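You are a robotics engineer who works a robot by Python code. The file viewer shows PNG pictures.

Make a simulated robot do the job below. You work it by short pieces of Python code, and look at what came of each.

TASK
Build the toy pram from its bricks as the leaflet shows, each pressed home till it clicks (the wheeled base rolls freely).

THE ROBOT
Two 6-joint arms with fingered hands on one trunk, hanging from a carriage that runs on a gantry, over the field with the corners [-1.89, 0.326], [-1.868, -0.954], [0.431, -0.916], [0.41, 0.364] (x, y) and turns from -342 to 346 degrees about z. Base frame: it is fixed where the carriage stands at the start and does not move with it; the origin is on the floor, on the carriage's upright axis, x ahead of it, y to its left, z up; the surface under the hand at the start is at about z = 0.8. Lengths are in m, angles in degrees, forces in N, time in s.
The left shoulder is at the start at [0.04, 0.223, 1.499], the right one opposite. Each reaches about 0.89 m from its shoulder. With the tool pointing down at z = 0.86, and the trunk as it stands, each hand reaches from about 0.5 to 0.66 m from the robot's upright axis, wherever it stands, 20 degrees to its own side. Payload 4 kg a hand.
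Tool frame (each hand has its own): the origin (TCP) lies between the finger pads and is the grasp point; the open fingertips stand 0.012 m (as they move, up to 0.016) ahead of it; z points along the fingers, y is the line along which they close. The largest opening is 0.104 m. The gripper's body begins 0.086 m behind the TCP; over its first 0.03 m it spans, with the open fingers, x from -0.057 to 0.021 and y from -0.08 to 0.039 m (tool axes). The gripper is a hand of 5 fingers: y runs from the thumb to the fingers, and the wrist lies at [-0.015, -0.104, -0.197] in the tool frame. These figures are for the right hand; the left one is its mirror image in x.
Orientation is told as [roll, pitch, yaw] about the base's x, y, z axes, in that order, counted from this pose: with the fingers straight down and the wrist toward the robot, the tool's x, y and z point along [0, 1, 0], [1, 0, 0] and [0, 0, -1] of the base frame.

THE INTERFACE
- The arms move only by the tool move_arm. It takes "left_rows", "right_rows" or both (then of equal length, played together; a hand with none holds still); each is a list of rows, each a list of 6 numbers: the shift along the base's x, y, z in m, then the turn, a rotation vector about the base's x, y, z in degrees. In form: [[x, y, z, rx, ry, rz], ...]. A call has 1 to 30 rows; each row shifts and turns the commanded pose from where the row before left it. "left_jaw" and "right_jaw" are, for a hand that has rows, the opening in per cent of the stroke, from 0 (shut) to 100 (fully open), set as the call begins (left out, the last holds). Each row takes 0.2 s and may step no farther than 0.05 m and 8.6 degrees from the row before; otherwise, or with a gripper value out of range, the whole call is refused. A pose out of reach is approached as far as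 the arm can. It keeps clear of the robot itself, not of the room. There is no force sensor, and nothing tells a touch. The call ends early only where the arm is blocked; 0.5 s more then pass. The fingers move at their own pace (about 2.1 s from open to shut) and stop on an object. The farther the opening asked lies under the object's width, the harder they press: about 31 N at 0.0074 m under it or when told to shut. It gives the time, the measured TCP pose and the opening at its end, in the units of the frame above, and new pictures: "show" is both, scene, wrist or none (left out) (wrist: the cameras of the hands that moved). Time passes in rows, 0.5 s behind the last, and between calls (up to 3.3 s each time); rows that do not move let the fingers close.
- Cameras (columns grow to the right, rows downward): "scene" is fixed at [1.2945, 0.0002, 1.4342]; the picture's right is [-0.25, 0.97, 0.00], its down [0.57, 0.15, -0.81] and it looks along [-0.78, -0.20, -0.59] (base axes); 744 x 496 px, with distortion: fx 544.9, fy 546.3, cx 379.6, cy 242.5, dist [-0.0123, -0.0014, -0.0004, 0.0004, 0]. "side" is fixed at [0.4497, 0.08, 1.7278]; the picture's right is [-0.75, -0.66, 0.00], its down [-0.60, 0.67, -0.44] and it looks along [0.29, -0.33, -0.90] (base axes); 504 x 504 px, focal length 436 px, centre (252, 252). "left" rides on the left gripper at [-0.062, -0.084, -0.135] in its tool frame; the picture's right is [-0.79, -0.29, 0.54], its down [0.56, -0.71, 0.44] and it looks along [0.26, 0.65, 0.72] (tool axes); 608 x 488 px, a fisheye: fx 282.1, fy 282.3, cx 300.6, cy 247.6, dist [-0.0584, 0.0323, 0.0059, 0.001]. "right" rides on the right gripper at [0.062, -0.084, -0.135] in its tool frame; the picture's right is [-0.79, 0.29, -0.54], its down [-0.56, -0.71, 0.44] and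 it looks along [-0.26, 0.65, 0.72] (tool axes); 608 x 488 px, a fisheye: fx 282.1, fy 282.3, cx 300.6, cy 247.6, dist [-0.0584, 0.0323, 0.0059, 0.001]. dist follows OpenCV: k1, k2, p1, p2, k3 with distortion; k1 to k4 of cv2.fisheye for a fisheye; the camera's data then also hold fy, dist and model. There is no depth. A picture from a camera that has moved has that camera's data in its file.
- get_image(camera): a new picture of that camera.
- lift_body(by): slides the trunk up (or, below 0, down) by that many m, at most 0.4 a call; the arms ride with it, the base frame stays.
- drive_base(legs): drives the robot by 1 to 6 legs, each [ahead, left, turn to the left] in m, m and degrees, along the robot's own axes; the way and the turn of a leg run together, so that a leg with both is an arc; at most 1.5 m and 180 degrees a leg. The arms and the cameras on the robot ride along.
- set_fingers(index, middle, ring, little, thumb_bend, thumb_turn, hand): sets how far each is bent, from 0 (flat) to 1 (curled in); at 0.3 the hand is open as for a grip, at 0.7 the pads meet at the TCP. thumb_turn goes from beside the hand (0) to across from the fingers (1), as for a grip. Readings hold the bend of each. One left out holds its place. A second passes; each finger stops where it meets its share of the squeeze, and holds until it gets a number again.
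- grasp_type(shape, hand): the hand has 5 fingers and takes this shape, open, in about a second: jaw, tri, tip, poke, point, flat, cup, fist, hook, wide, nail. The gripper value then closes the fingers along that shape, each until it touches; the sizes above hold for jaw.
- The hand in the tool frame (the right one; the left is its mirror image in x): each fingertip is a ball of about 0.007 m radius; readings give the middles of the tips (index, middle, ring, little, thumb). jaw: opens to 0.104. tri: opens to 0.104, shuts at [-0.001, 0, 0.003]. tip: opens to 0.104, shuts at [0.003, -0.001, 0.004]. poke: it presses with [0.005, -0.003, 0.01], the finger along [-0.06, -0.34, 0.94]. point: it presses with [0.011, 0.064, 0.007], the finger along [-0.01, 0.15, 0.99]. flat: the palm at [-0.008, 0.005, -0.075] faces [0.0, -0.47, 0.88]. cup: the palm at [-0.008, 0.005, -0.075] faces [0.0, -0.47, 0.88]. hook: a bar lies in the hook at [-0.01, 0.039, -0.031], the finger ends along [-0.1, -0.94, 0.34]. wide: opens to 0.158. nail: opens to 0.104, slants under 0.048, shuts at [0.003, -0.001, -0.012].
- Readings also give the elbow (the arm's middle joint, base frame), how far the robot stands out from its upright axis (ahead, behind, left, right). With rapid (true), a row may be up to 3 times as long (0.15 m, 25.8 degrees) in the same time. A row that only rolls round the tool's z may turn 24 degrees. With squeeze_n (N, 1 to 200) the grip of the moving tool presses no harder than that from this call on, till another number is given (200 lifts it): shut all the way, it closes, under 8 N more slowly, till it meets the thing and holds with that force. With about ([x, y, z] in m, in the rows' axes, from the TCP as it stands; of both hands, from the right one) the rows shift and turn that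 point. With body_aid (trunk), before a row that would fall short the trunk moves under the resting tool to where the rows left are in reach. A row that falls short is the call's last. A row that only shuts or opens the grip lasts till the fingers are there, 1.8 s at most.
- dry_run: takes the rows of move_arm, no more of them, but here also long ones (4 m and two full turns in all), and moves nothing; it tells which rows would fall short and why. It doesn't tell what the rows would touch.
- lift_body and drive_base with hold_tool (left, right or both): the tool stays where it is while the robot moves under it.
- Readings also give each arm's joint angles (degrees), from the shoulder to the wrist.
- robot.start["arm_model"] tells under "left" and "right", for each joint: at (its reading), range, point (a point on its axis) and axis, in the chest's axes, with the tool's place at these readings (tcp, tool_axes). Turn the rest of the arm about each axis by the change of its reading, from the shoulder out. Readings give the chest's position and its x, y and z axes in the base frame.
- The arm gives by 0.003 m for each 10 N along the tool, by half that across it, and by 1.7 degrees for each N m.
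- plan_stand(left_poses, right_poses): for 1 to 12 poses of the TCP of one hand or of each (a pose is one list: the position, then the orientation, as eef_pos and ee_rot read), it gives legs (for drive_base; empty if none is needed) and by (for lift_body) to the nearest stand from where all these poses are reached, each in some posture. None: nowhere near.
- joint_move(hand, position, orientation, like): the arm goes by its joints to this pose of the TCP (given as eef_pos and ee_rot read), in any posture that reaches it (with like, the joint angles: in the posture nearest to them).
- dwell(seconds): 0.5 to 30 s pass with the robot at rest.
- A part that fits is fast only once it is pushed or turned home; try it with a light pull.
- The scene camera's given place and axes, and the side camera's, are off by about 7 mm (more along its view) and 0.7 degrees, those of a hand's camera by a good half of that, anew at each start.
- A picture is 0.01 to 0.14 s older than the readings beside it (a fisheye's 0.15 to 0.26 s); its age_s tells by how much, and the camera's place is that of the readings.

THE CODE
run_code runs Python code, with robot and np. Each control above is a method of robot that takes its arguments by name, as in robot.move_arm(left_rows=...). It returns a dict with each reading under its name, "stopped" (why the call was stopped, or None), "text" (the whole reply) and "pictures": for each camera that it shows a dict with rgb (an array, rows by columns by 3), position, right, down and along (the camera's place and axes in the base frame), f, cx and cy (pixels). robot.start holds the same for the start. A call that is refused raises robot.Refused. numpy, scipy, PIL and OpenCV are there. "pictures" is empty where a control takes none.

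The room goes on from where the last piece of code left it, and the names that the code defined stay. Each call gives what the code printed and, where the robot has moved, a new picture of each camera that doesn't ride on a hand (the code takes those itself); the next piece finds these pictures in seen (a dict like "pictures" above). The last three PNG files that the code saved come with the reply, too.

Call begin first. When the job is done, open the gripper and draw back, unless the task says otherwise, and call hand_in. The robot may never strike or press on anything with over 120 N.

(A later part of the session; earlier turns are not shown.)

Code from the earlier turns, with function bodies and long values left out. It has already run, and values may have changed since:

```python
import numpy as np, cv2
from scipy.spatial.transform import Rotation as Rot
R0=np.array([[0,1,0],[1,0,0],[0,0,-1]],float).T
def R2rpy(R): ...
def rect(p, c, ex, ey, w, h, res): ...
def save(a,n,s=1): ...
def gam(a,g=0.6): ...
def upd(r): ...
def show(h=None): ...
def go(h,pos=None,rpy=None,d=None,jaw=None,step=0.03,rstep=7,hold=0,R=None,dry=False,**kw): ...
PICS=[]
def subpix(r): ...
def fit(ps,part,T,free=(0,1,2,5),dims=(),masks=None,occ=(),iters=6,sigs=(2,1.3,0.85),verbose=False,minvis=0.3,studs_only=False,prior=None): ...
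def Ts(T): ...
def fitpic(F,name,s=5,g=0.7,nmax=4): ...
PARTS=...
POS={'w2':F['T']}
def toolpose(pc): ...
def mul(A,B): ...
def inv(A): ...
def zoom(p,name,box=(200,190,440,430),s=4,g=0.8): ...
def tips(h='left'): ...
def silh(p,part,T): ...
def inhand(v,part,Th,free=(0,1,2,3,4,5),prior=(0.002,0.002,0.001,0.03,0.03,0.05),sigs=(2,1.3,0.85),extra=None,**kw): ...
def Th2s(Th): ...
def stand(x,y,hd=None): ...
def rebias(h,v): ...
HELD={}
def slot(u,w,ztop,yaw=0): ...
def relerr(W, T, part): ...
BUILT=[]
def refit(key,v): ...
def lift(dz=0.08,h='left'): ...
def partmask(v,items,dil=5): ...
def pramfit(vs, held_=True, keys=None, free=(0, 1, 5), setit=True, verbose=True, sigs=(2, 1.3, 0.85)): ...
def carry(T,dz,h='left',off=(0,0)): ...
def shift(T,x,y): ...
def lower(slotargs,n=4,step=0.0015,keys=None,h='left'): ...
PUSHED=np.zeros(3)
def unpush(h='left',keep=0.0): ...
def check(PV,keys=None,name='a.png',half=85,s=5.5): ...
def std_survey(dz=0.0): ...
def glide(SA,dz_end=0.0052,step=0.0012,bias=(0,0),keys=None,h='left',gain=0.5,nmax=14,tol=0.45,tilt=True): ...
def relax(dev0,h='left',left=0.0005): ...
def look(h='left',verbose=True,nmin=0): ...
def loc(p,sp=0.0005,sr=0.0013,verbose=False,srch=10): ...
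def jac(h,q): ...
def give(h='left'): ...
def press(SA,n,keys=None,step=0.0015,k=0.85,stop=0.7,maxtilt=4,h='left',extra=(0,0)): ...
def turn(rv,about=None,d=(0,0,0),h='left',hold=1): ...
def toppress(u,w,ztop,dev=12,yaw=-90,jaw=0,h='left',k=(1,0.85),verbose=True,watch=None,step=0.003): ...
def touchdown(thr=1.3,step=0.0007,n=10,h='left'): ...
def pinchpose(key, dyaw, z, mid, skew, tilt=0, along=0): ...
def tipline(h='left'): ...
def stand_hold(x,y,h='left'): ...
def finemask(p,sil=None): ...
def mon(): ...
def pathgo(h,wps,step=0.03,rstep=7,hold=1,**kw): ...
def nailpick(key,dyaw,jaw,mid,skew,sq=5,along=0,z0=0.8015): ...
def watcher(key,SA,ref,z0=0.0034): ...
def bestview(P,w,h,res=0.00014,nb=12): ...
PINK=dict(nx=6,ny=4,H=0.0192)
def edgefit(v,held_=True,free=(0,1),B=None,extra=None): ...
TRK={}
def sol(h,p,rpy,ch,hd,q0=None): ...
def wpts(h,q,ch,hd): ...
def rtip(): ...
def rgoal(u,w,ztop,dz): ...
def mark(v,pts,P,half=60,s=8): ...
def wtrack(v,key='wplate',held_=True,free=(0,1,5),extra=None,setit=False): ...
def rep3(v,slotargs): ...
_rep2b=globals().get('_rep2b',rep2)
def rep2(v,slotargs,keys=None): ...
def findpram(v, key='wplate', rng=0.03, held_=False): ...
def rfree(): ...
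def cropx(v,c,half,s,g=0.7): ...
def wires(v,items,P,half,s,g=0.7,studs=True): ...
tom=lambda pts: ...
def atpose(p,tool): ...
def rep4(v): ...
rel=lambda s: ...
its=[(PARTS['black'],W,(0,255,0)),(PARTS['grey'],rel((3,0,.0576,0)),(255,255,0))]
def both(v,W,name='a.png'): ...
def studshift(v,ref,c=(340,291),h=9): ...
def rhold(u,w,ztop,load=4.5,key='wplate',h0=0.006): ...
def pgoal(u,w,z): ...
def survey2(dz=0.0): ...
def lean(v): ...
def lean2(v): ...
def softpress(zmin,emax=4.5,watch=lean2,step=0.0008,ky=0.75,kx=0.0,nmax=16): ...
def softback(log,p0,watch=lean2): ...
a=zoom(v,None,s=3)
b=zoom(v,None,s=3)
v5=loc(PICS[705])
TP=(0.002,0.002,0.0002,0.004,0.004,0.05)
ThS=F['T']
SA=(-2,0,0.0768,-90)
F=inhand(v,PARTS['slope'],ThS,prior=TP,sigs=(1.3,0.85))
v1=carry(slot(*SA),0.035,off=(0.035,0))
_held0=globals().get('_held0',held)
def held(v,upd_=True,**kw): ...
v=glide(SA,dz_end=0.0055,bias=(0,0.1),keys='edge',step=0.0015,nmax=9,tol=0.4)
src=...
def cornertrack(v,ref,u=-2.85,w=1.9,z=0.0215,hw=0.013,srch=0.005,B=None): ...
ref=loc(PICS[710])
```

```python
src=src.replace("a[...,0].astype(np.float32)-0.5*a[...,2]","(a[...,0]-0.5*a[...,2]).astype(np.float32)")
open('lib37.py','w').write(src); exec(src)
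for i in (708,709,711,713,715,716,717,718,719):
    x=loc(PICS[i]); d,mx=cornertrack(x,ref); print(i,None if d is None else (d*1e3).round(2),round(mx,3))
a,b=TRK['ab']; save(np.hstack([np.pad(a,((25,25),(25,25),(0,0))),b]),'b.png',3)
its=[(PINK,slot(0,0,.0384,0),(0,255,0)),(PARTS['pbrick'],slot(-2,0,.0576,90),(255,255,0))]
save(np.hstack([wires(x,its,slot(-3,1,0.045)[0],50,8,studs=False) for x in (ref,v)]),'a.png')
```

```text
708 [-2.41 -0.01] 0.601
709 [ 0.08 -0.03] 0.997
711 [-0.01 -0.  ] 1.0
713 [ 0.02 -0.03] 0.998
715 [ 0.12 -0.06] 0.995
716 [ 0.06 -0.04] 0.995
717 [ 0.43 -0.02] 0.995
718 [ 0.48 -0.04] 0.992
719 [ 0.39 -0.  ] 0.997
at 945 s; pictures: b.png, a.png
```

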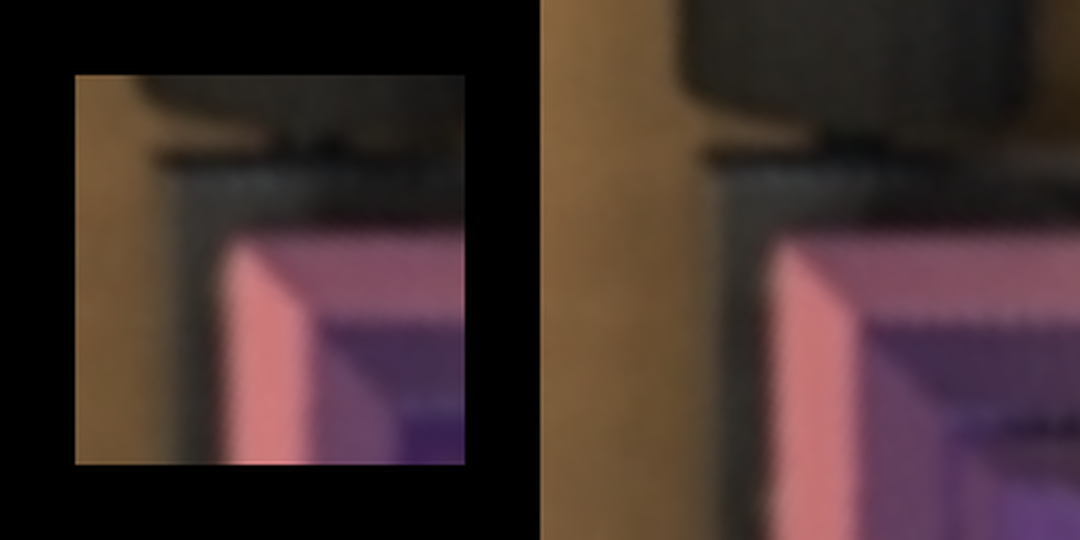

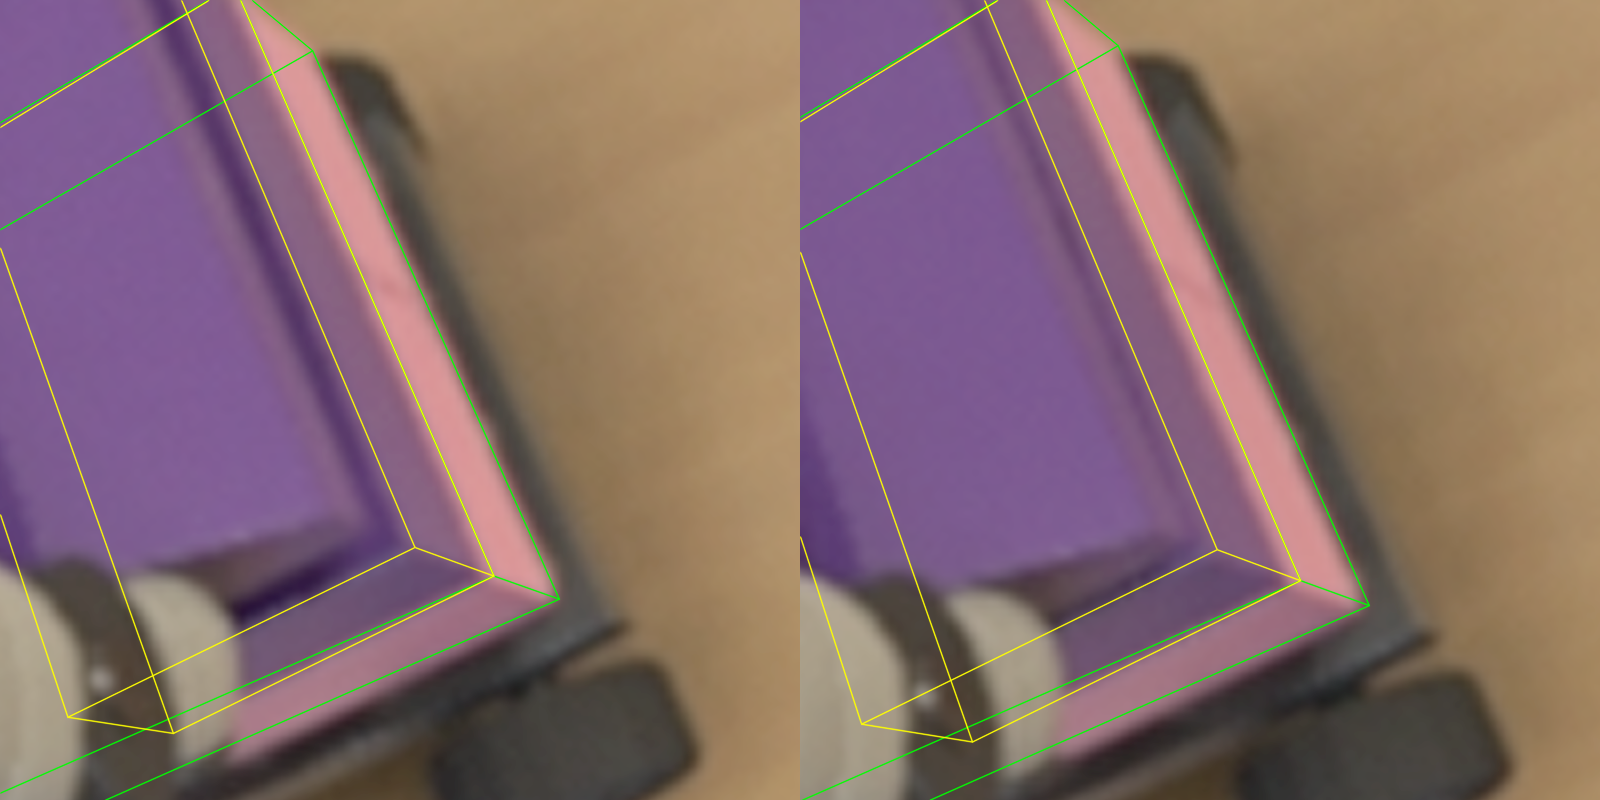

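```python
src='''
def rep5(v,slotargs):
    W=held(v); B0=POS['base']; dd,mx=cornertrack(v,TRK['ref'],**TRK.get('ck',{}))
    B=TRK.get('B',B0) if dd is None else shift(B0,dd[0],dd[1]); TRK['B']=B
    T=mul(B,mul(inv(B0),slot(*slotargs))); d,r=relerr(W,T,HELD['part'])
    ray=W[0]-np.array(v['position']); ray=B[1].T@ray/-ray[2]
    t=(d[:2]@ray[:2])/(ray[:2]@ray[:2]); zl=d[2]+t
    print(f"#{v['id']} n{v['n']} rel",d.round(2),'zlock',round(zl,2),r.round(1),'dev',v['dev'].round(1),'inhand',Th2s(HELD['Th']),'pram',(B0[1].T@(B[0]-B0[0])*1e3)[:2].round(1),round(mx,2))
    return d,r,zl,B
def rep2(v,slotargs,keys=None): return rep5(v,slotargs) if keys=='corner' else rep3(v,slotargs) if keys=='trk' else _rep2b(v,slotargs,keys)
'''
open('lib38.py','w').write(src); exec(src); TRK.clear(); TRK['ref']=ref
v=glide(SA,dz_end=0.0052,bias=(0,0.15),keys='corner',step=0.001,nmax=6,tol=0.4,tilt=False,gain=0.45)
dev0=v['dev'].copy(); v=lower(SA,3,step=0.001,keys='corner'); zoom(v,'a.png',box=(200,190,440,440))
```

```text
#720 n76 rel [-0.27  0.06  5.64] zlock 5.36 [ 0.   0.2 -0.2] dev [-1.1 -0.4 -0. ] inhand [-1.84  1.05 -3.84] [ 0.12 -0.23 -0.84] pram [0.4 0. ] 1.0
#721 n74 rel [0.45 0.31 5.35] zlock 5.38 [ 0.   0.3 -0.2] dev [-0.2 -0.1  0.6] inhand [-1.95  0.99 -3.89] [ 0.07 -0.19 -0.79] pram [ 0.4 -0. ] 1.0
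#722 n76 rel [0.43 0.33 4.42] zlock 4.41 [ 0.   0.3 -0.2] dev [-0.2 -0.1  0.7] inhand [-1.93  0.99 -3.9 ] [ 0.11 -0.2  -0.8 ] pram [0.5 0. ] 1.0
#723 n76 rel [0.15 0.01 3.81] zlock 3.91 [ 0.   0.3 -0.3] dev [-0.2 -0.2  1.1] inhand [-1.82  1.06 -3.88] [ 0.13 -0.21 -0.85] pram [0.8 0.2] 1.0
at 947 s; pictures: scene, side, a.png
```

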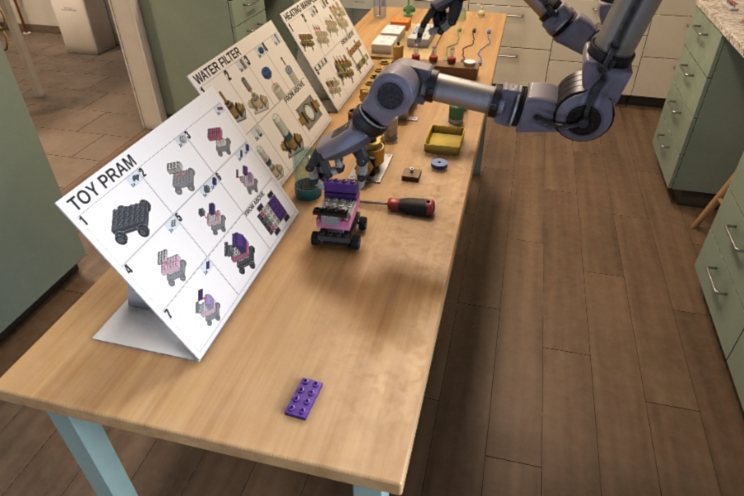

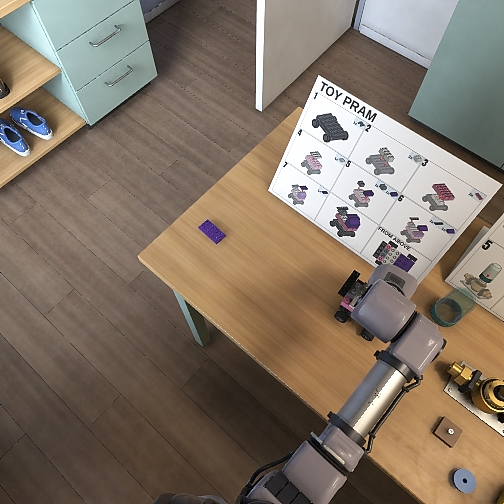

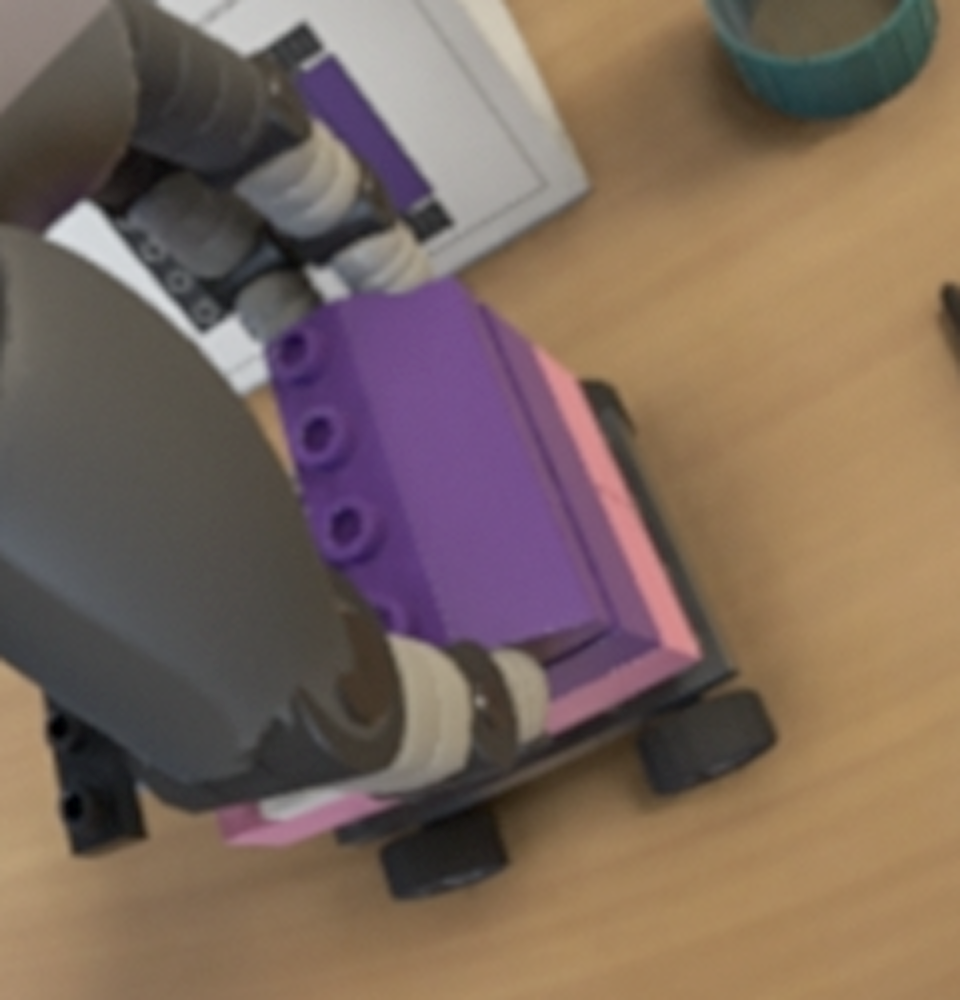

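```python
HELD['lock']=None; PUSHED[:]=0; print(give())
v=press(SA,9,keys='corner',step=0.0015,k=0.85,stop=0.8,maxtilt=4); zoom(v,'a.png',box=(200,190,440,440)); tips()
```

```text
(array([ 0.11472246, -0.60112026,  1.        ]), np.float64(0.8264734499359603))
#724 n74 rel [ 0.83 -0.68  2.3 ] zlock 3.66 [-0.3 -0.4 -0.3] dev [-0.8 -1.1  2. ] inhand [-1.37  1.53 -3.01] [ 0.83 -0.42 -0.91] pram [0.1 0.2] 1.0
#725 n73 rel [ 0.97 -0.98  1.88] zlock 3.66 [-0.8 -0.2 -0.5] dev [-0.6 -1.6  3.4] inhand [-1.19  1.94 -2.64] [ 0.62 -0.84 -1.1 ] pram [0.1 0.2] 1.0
#726 n73 rel [ 1.12 -1.19  1.42] zlock 3.52 [-1.  -0.3 -0.6] dev [ 0.7 -2.2  4.6] inhand [-1.12  2.19 -2.53] [ 0.75 -0.91 -1.2 ] pram [1.2 0.2] 1.0
#727 n76 rel [ 1.07 -1.08  1.65] zlock 3.6 [-1.1 -0.4 -0.7] dev [ 0.5 -3.   5.9] inhand [-1.2   2.06 -2.88] [ 0.81 -0.93 -1.27] pram [0.9 0.2] 1.0
#728 n76 rel [ 1.04 -0.98  1.66] zlock 3.47 [-0.9 -0.5 -0.6] dev [ 0.7 -3.6  7.3] inhand [-1.24  2.14 -3.01] [ 0.87 -0.64 -1.2 ] pram [1.  0.2] 1.0
#729 n76 rel [ 1.06 -1.13  1.29] zlock 3.25 [-1.2  0.1 -0.7] dev [ 0.9 -4.3  8.3] inhand [-1.06  2.25 -3.12] [ 0.27 -0.85 -1.27] pram [1.  0.2] 0.99
#730 n77 rel [ 0.97 -0.82  1.43] zlock 3.0 [-0.9  0.2 -0.5] dev [ 0.9 -5.1  9.6] inhand [-1.18  2.02 -3.52] [ 0.23 -0.39 -1.11] pram [0.9 0.2] 0.99
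#731 n77 rel [ 1.01 -0.84  1.21] zlock 2.83 [-1.1 -0.1 -0.5] dev [ 0.8 -5.7 10.5] inhand [-1.    2.14 -3.9 ] [ 0.53 -0.58 -1.22] pram [0.8 0.2] 0.99
#732 n76 rel [ 1.21 -1.26  0.05] zlock 2.24 [-2.1 -0.4 -0.8] dev [ 1.  -6.3 11. ] inhand [-0.8   2.38 -3.71] [ 0.86 -1.38 -1.55] pram [1.  0.3] 0.99
left tips [[-8.7, 36.9, 3.9], [10.0, 37.2, 2.8], [1.2, -36.0, 3.1]] w 0.0524 bend [0.47, 0.47, 1.0, 1.0, 0.55, 1.0]
at 951 s; pictures: scene, side, a.png
```

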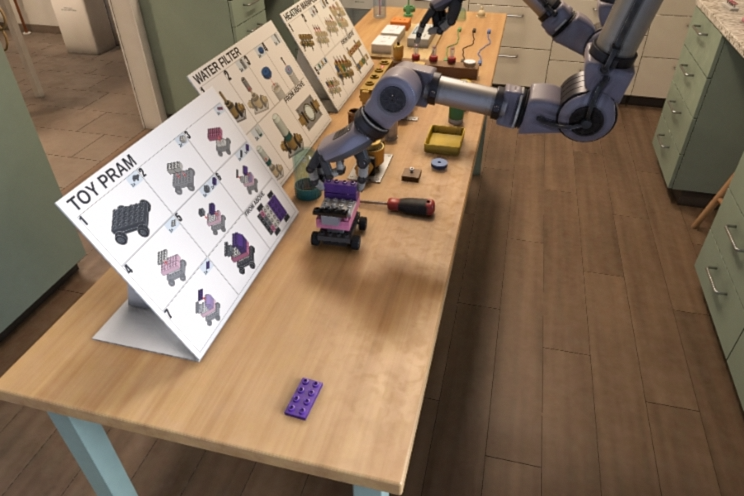

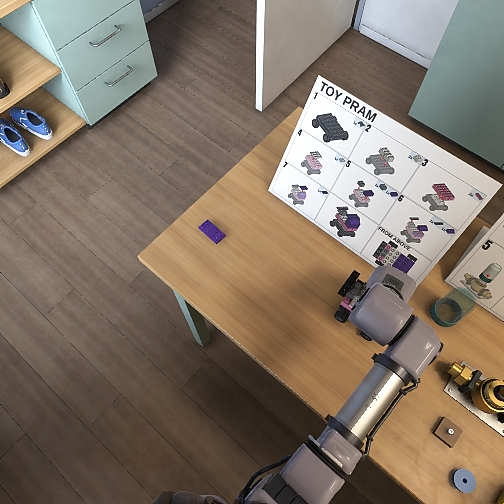

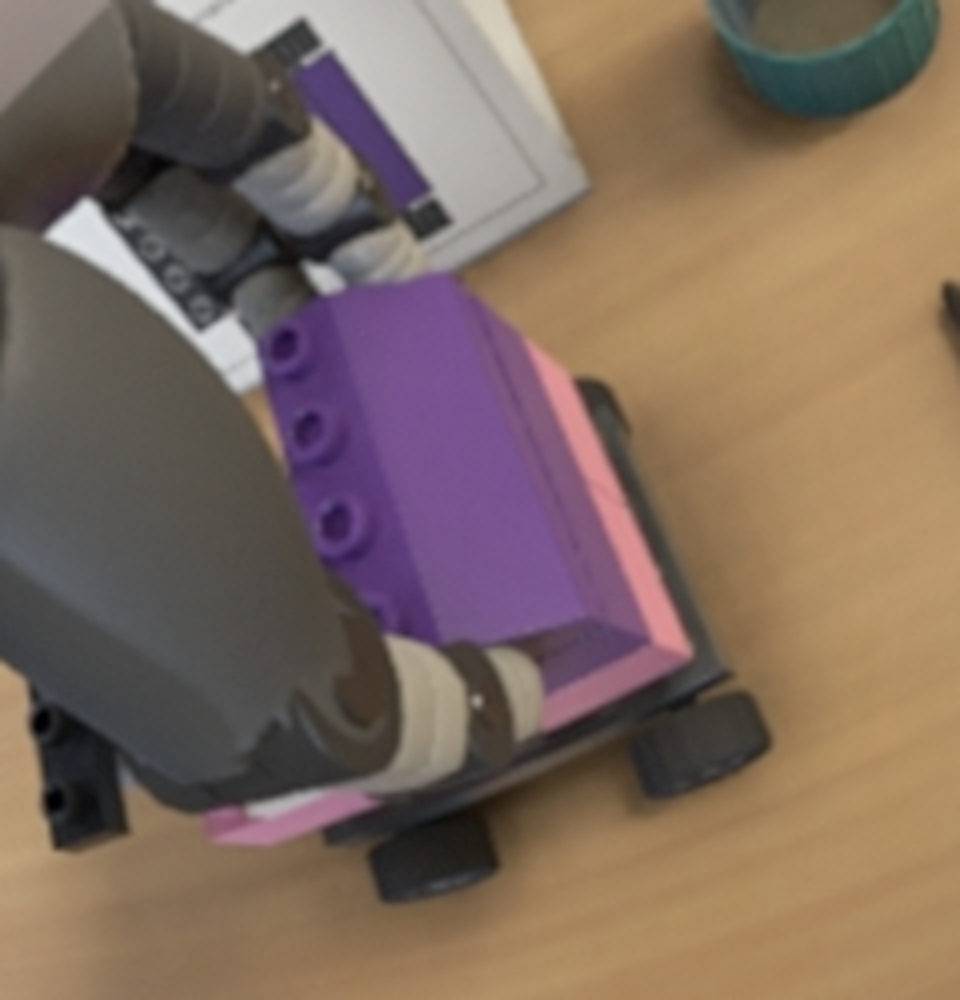

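```python
v=press(SA,5,keys='corner',step=0.0015,k=0.55,stop=0.55,maxtilt=4); zoom(v,'a.png',box=(200,190,440,440)); tips()
```

```text
#733 n73 rel [ 1.24 -1.41 -1.02] zlock 1.34 [-2.4 -1.2 -1. ] dev [ 1.2 -6.6 11.5] inhand [-0.88  2.57 -3.64] [ 1.62 -1.65 -1.84] pram [1.3 0.3] 0.99
#734 n70 rel [ 1.73 -2.07 -2.71] zlock 0.65 [-1.8 -1.6 -1.3] dev [ 1.2 -7.3 11.2] inhand [-0.52  3.25 -3.66] [ 1.98 -1.05 -2.07] pram [1.2 0.3] 0.99
#735 n70 rel [ 1.41 -1.94 -2.41] zlock 0.56 [-1.7 -0.9 -1.3] dev [ 1.9 -7.7 12.6] inhand [-0.63  3.21 -4.12] [ 1.34 -0.88 -2.13] pram [1.7 0.4] 0.99
#736 n70 rel [ 1.36 -1.89 -2.42] zlock 0.45 [-1.7 -0.8 -1.3] dev [ 2.1 -8.2 13.8] inhand [-0.63  3.19 -4.39] [ 1.2  -0.79 -2.09] pram [1.9 0.3] 0.99
left tips [[-8.7, 36.9, 3.9], [10.0, 37.2, 2.8], [0.1, -34.4, 3.3]] w 0.0528 bend [0.47, 0.48, 1.0, 1.0, 0.56, 1.0]
at 954 s; pictures: scene, side, a.png
```

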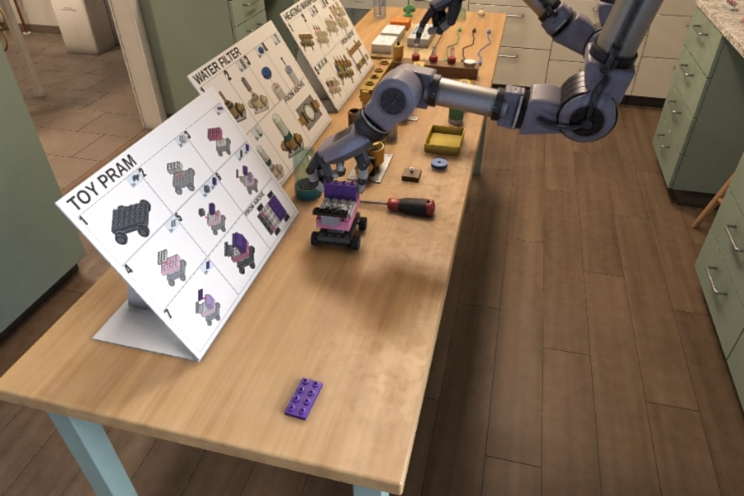

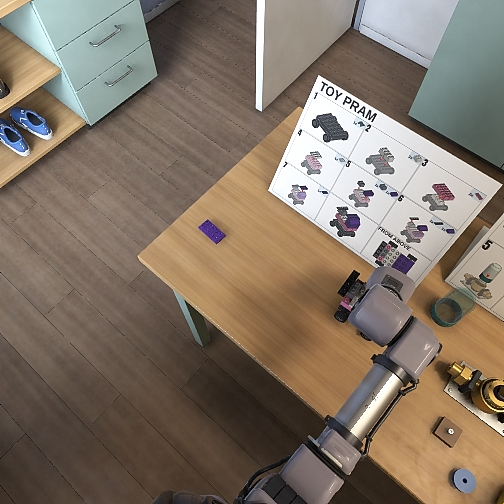

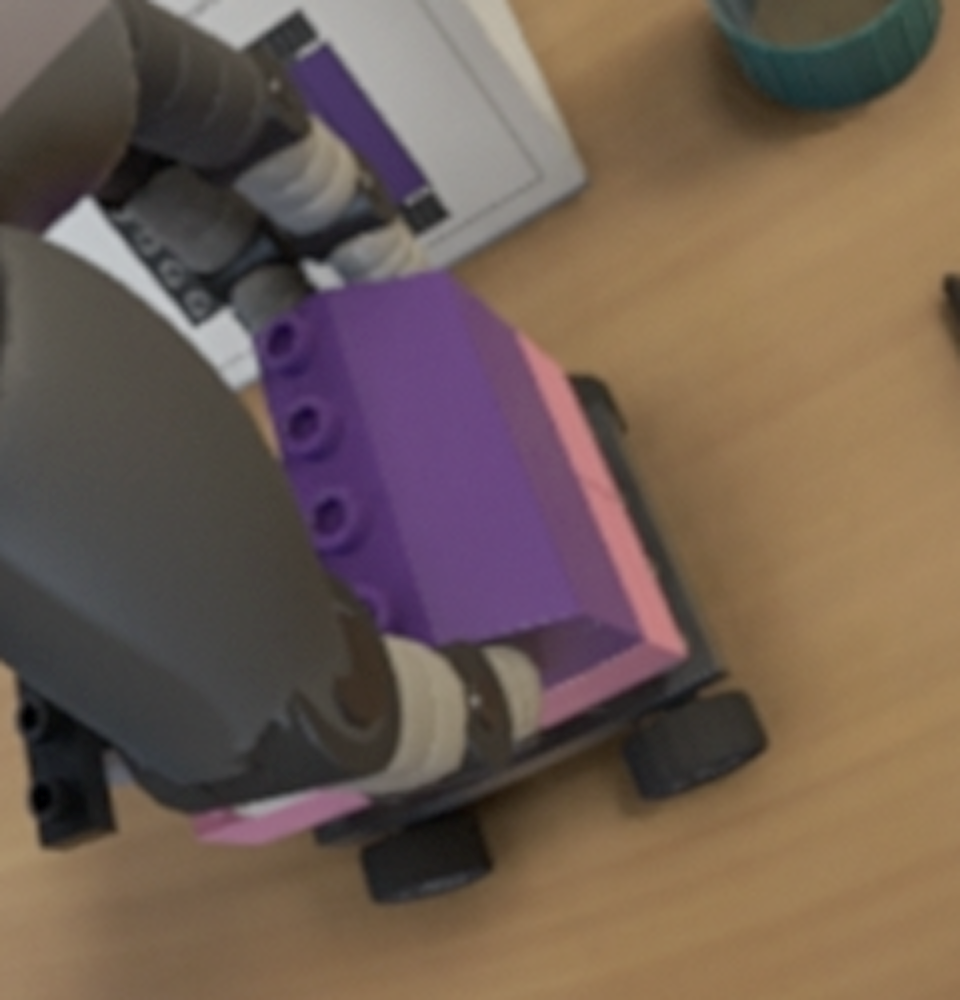

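```python
v=look(verbose=False); e=(v['dev']-np.array([-0.3,-0.2,0.8]))*1e-3; go('left',d=e,step=0.0018,hold=1); v=look(); rep2(v,SA,'corner')
go('left',jaw=80,hold=3); go('left',d=[0,0,0.04],step=0.008)
POS['base']=TRK['B']; TRK.clear(); BUILT.append(('slope',)+SA)
go('left',[0.56,-0.30,0.95],[0,0,-90],jaw=40,hold=1); v=look(); print(Ts(findpram(v,rng=0.01)))
PV=survey2(0.012); check(PV,half=95,s=4.8)
```

```text
#738 n=70 tool [ 438.2 -306.2  900.7] [ -0.42  -0.19 -84.61] dev [ 0.3 -0.6  1.6] [-0.5  -0.03 -0.2 ] w 0.0521
#738 n70 rel [ 1.21 -1.44 -1.69] zlock 0.69 [-1.1 -1.2 -1. ] dev [ 0.3 -0.6  1.6] inhand [-0.85  2.42 -4.39] [ 1.59 -0.88 -1.68] pram [2.5 0.4] 0.99
#739 n=103 tool [ 559.7 -299.2  947.5] [ -0.29  -0.11 -90.23] dev [-0.3  0.8 -2.5] [-0.11  0.29 -0.23] w 0.0408
coarse (np.float64(22.540598496607426), np.float64(0.0))
[ 468.44 -305.31  830.  ] [0.  0.  4.2]
pram [ 468.52 -305.47  830.  ] [0.   0.   4.26]
   base off [-0.13 -0.1  -0.21] [-0.26 -0.32  0.16] sd [0.52 0.43 0.8 ] 2
   w2 off [0. 0. 0.] [0. 0. 0.] sd [3. 3. 3.] 0
   w1 off [0. 0. 0.] [0. 0. 0.] sd [3. 3. 3.] 0
   pink1 off [0. 0. 0.] [0. 0. 0.] sd [3. 3. 3.] 0
   pink2 off [ 0.25 -0.21  0.34] [-0.49 -0.35  1.  ] sd [0.2  0.49 0.75] 4
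   wplate off [-0.03  0.07 -0.17] [-0.15 -1.09  0.04] sd [0.09 0.1  0.16] 4
   pbrick off [0. 0. 0.] [0. 0. 0.] sd [3. 3. 3.] 4
   grey off [-0.06 -0.26 -0.36] [-0.73 -0.66  0.12] sd [0.11 0.15 0.23] 4
   black off [-0.06 -0.08  0.02] [-0.47 -0.13  0.21] sd [0.09 0.13 0.21] 4
<string>:15: RuntimeWarning: divide by zero encountered in divide
   slope off [-0.11 -0.21 -0.24] [-0.5   0.04  0.47] sd [0.13 0.12 0.17] 4
at 968 s; pictures: scene, side, a.png
```

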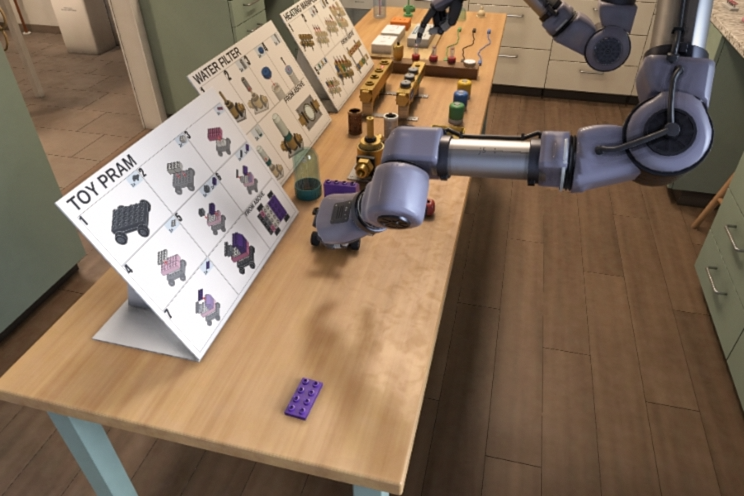

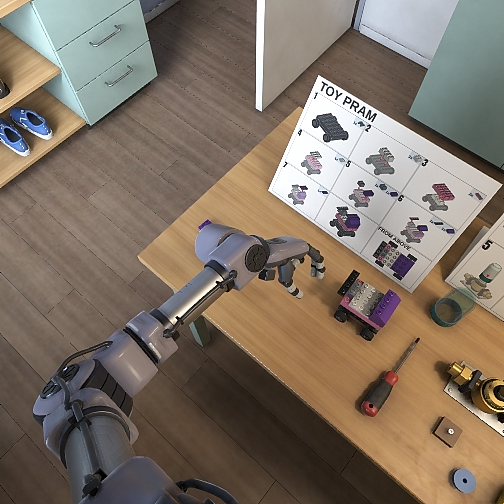

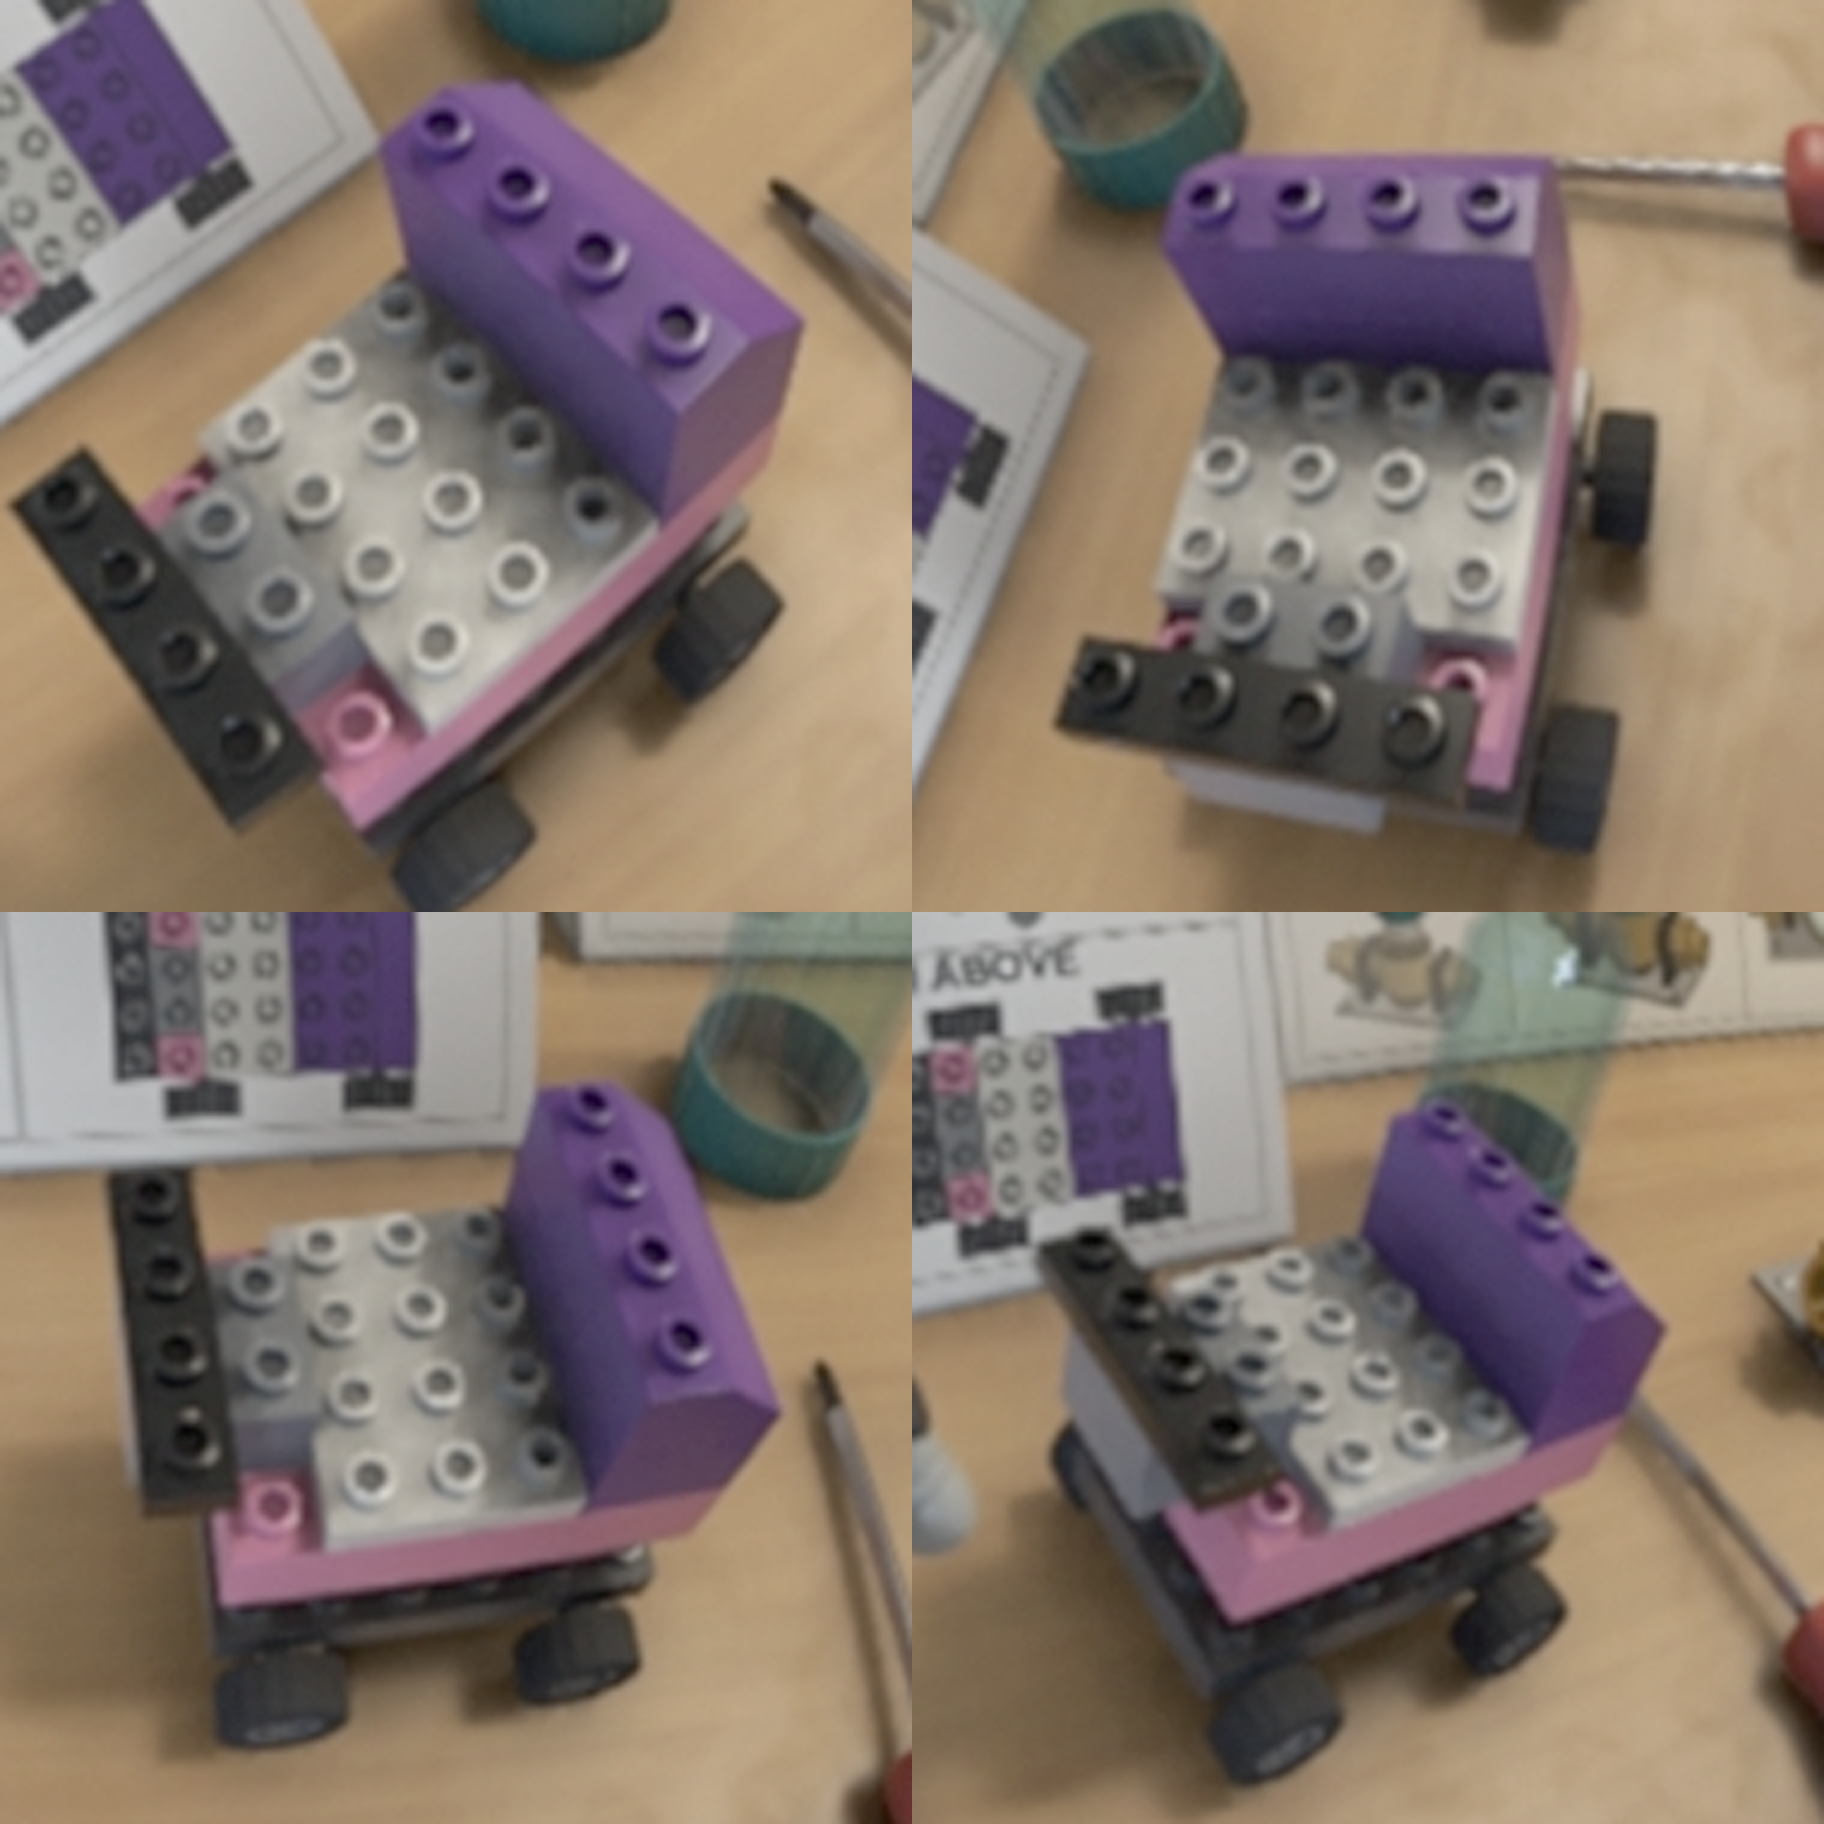

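```python
POS['base']=pramfit(PV,held_=False,keys=['wplate','slope','black','grey'],verbose=False); print(Ts(POS['base']))
SA=(-1,0,0.0832,-90); c=slot(*SA)[0]; print(c)
for ch,hd in (([0.30,0.17,1.42],-90),([0.33,0.17,1.42],-90),([0.26,0.17,1.42],-80),([0.28,0.20,1.42],-80),([0.22,0.17,1.42],-70)):
    a=sol('left',[0.862,-0.231,0.795],[0,0,-85],ch,hd,[0,30,0,60,40,-60,0]); b=sol('left',c+[0,-0.004,-0.005],[0,0,-169],ch,hd,[10,10,0,70,45,-80,-90]); b2=sol('left',c+[0,-0.004,0.025],[-5,0,-169],ch,hd,[10,10,0,70,45,-80,-90])
    print(ch,hd,a[0].round(),round(a[1],4),b[0].round(),round(b[1],4),b2[0].round())
```

```text
[ 468.51 -305.45  830.  ] [0.   0.   4.23]
[ 0.45255262 -0.3066357   0.9132    ]
[0.3, 0.17, 1.42] -90 [ -4.  36.   0.  68.  49. -32. -16.] 0.0 [ 15.  -2.   0.  89.  34. -95. -73.] 0.0 [  18.   -2.    0.   90.   36. -102.  -67.]
[0.33, 0.17, 1.42] -90 [ -7.  33.   0.  73.  41. -32.  -8.] 0.0 [ 15.  -7.   0.  88.  30. -94. -73.] 0.0 [  18.   -6.    0.   89.   32. -101.  -67.]
[0.26, 0.17, 1.42] -80 [ 18.  29.   0.  48.  52. -39. -39.] 0.0 [ 23.  -8.   0.  77.  30. -96. -82.] 0.0 [  27.   -8.    0.   77.   31. -103.  -76.]
[0.28, 0.2, 1.42] -80 [ 22.  25.   0.  45.  47. -38. -37.] 0.0 [ 29. -10.   0.  68.  28. -92. -82.] 0.0 [ 32. -10.   0.  68.  29. -99. -77.]
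[0.22, 0.17, 1.42] -70 [ 41.  21.   0.  19.  53. -35. -61.] 0.0194 [ 33. -13.   0.  60.  26. -94. -90.] 0.0 [  36.  -13.    0.   60.   27. -100.  -85.]
at 968 s; pictures: none, as the robot has not moved
```

```python
go('left',[0.56,-0.22,0.96],[0,0,-90])
stand(0.31,0.18,-90); show()
upd(robot.grasp_type(shape='nail',hand='left')); go('left',jaw=28,squeeze_n=10,hold=5)
ms=[]
for j in (28,24,28,24):
    go('left',jaw=j,hold=3); tips(); ms.append(tipline())
midP=np.mean([m[0] for m in ms],0); skP=np.mean([m[1] for m in ms]); print(midP,skP)
Tp=pinchpose('pplate',-90,0.799,midP,skP); ThE=mul(inv(Tp),POS['pplate']); print(Th2s(ThE),R2rpy(Tp[1]))
G=mul(slot(*SA),inv(ThE)); print(G[0],R2rpy(G[1]))
go('left',[0.54,-0.27,0.955],[0,0,-135]); go('left',G[0]+[0,0,0.04],R=G[1],hold=1); v=look(); rebias('left',v)
go('left',G[0]+[0,0,0.015],R=G[1],hold=2,step=0.008); v=look(); vref=v
print(Ts(pramfit([v],held_=False,keys=['wplate','slope','grey','black'],setit=False)))
save(np.hstack([gam(v['rgb'],0.8),cv2.resize(zoom(v,None,box=(220,210,460,450)),(488,488))]),'a.png',1.6); show('left')
```

```text
chest [0.309, 0.18, 1.4183] [0.306, 0.1792, -90.1]
left [0.6624, -0.2476, 0.9585] [-0.1, -0.1, -90.5] w 0.0413 tri q [-10.5, 21.3, 0.0, 116.9, 15.7, -68.1, 9.7]
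right [0.0528, -0.2224, 1.0438] [0.2, 0.0, -87.7] w 0.0 point q [-5.3, -3.4, 0.0, 133.9, -1.0, -91.5, -4.0]
chest [0.309, 0.18, 1.4183] [0.306, 0.1792, -90.1] t 970.7
left tips [[-7.9, 21.6, -12.1], [9.8, -4.4, -47.1], [-1.0, -23.3, -12.7]] w 0.0297 bend [0.71, 0.93, 0.95, 0.96, 0.5, 1.0]
left tips [[-7.6, 18.7, -12.3], [9.8, -4.4, -47.1], [-1.7, -19.9, -12.6]] w 0.0247 bend [0.71, 0.93, 0.95, 0.96, 0.5, 1.0]
left tips [[-8.8, 21.0, -12.0], [9.8, -4.4, -47.1], [-0.6, -21.6, -12.1]] w 0.0288 bend [0.7, 0.93, 0.95, 0.96, 0.5, 1.0]
left tips [[-8.0, 17.9, -11.8], [9.8, -4.4, -47.1], [-0.7, -20.0, -13.0]] w 0.0231 bend [0.71, 0.93, 0.95, 0.96, 0.5, 1.0]
[-0.0045375 -0.0007    -0.012325 ] 9.806201948714069
[-4.54 -0.7  -4.9 ] [ 0.    0.   80.19] [  0.           0.         -82.71460139]
[ 0.45297419 -0.31120748  0.9083    ] [   0.            0.         -165.96173085]
#744 n=24 tool [ 453.3 -312.9  948.8] [   0.21   -0.27 -166.26] dev [ 0.4 -1.7  0.5] [-0.27  0.21 -0.29] w 0.0226
#745 n=21 tool [ 453.6 -310.8  922.7] [  -0.38    0.2  -166.3 ] dev [ 0.7  0.4 -0.6] [ 0.42 -0.1  -0.34] w 0.0226
    wplate [-0.11  0.38  0.  ] -0.22 sd [0.11 0.1 ] 0.24
    grey [-0.01  0.29  0.  ] 0.54 sd [0.16 0.17] 0.62
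    black [0.24 0.15 0.  ] 0.17 sd [0.12 0.11] 0.3
    slope [-0.3  -0.15  0.  ] 0.18 sd [0.24 0.18] 0.52
  pram [ 468.5  -305.28  830.  ] [0.   0.   4.31] moved [0.   0.17] 0.07
[ 468.5  -305.28  830.  ] [0.   0.   4.31]
left [0.4531, -0.31, 0.9219] [-0.3, 0.3, -166.4] w 0.0226 nail q [16.2, -3.9, 0.0, 89.9, 31.9, -95.4, -69.4]
chest [0.3092, 0.1799, 1.4183] [0.3065, 0.1791, -90.1] t 984.8
at 985 s; pictures: scene, side, a.png
```

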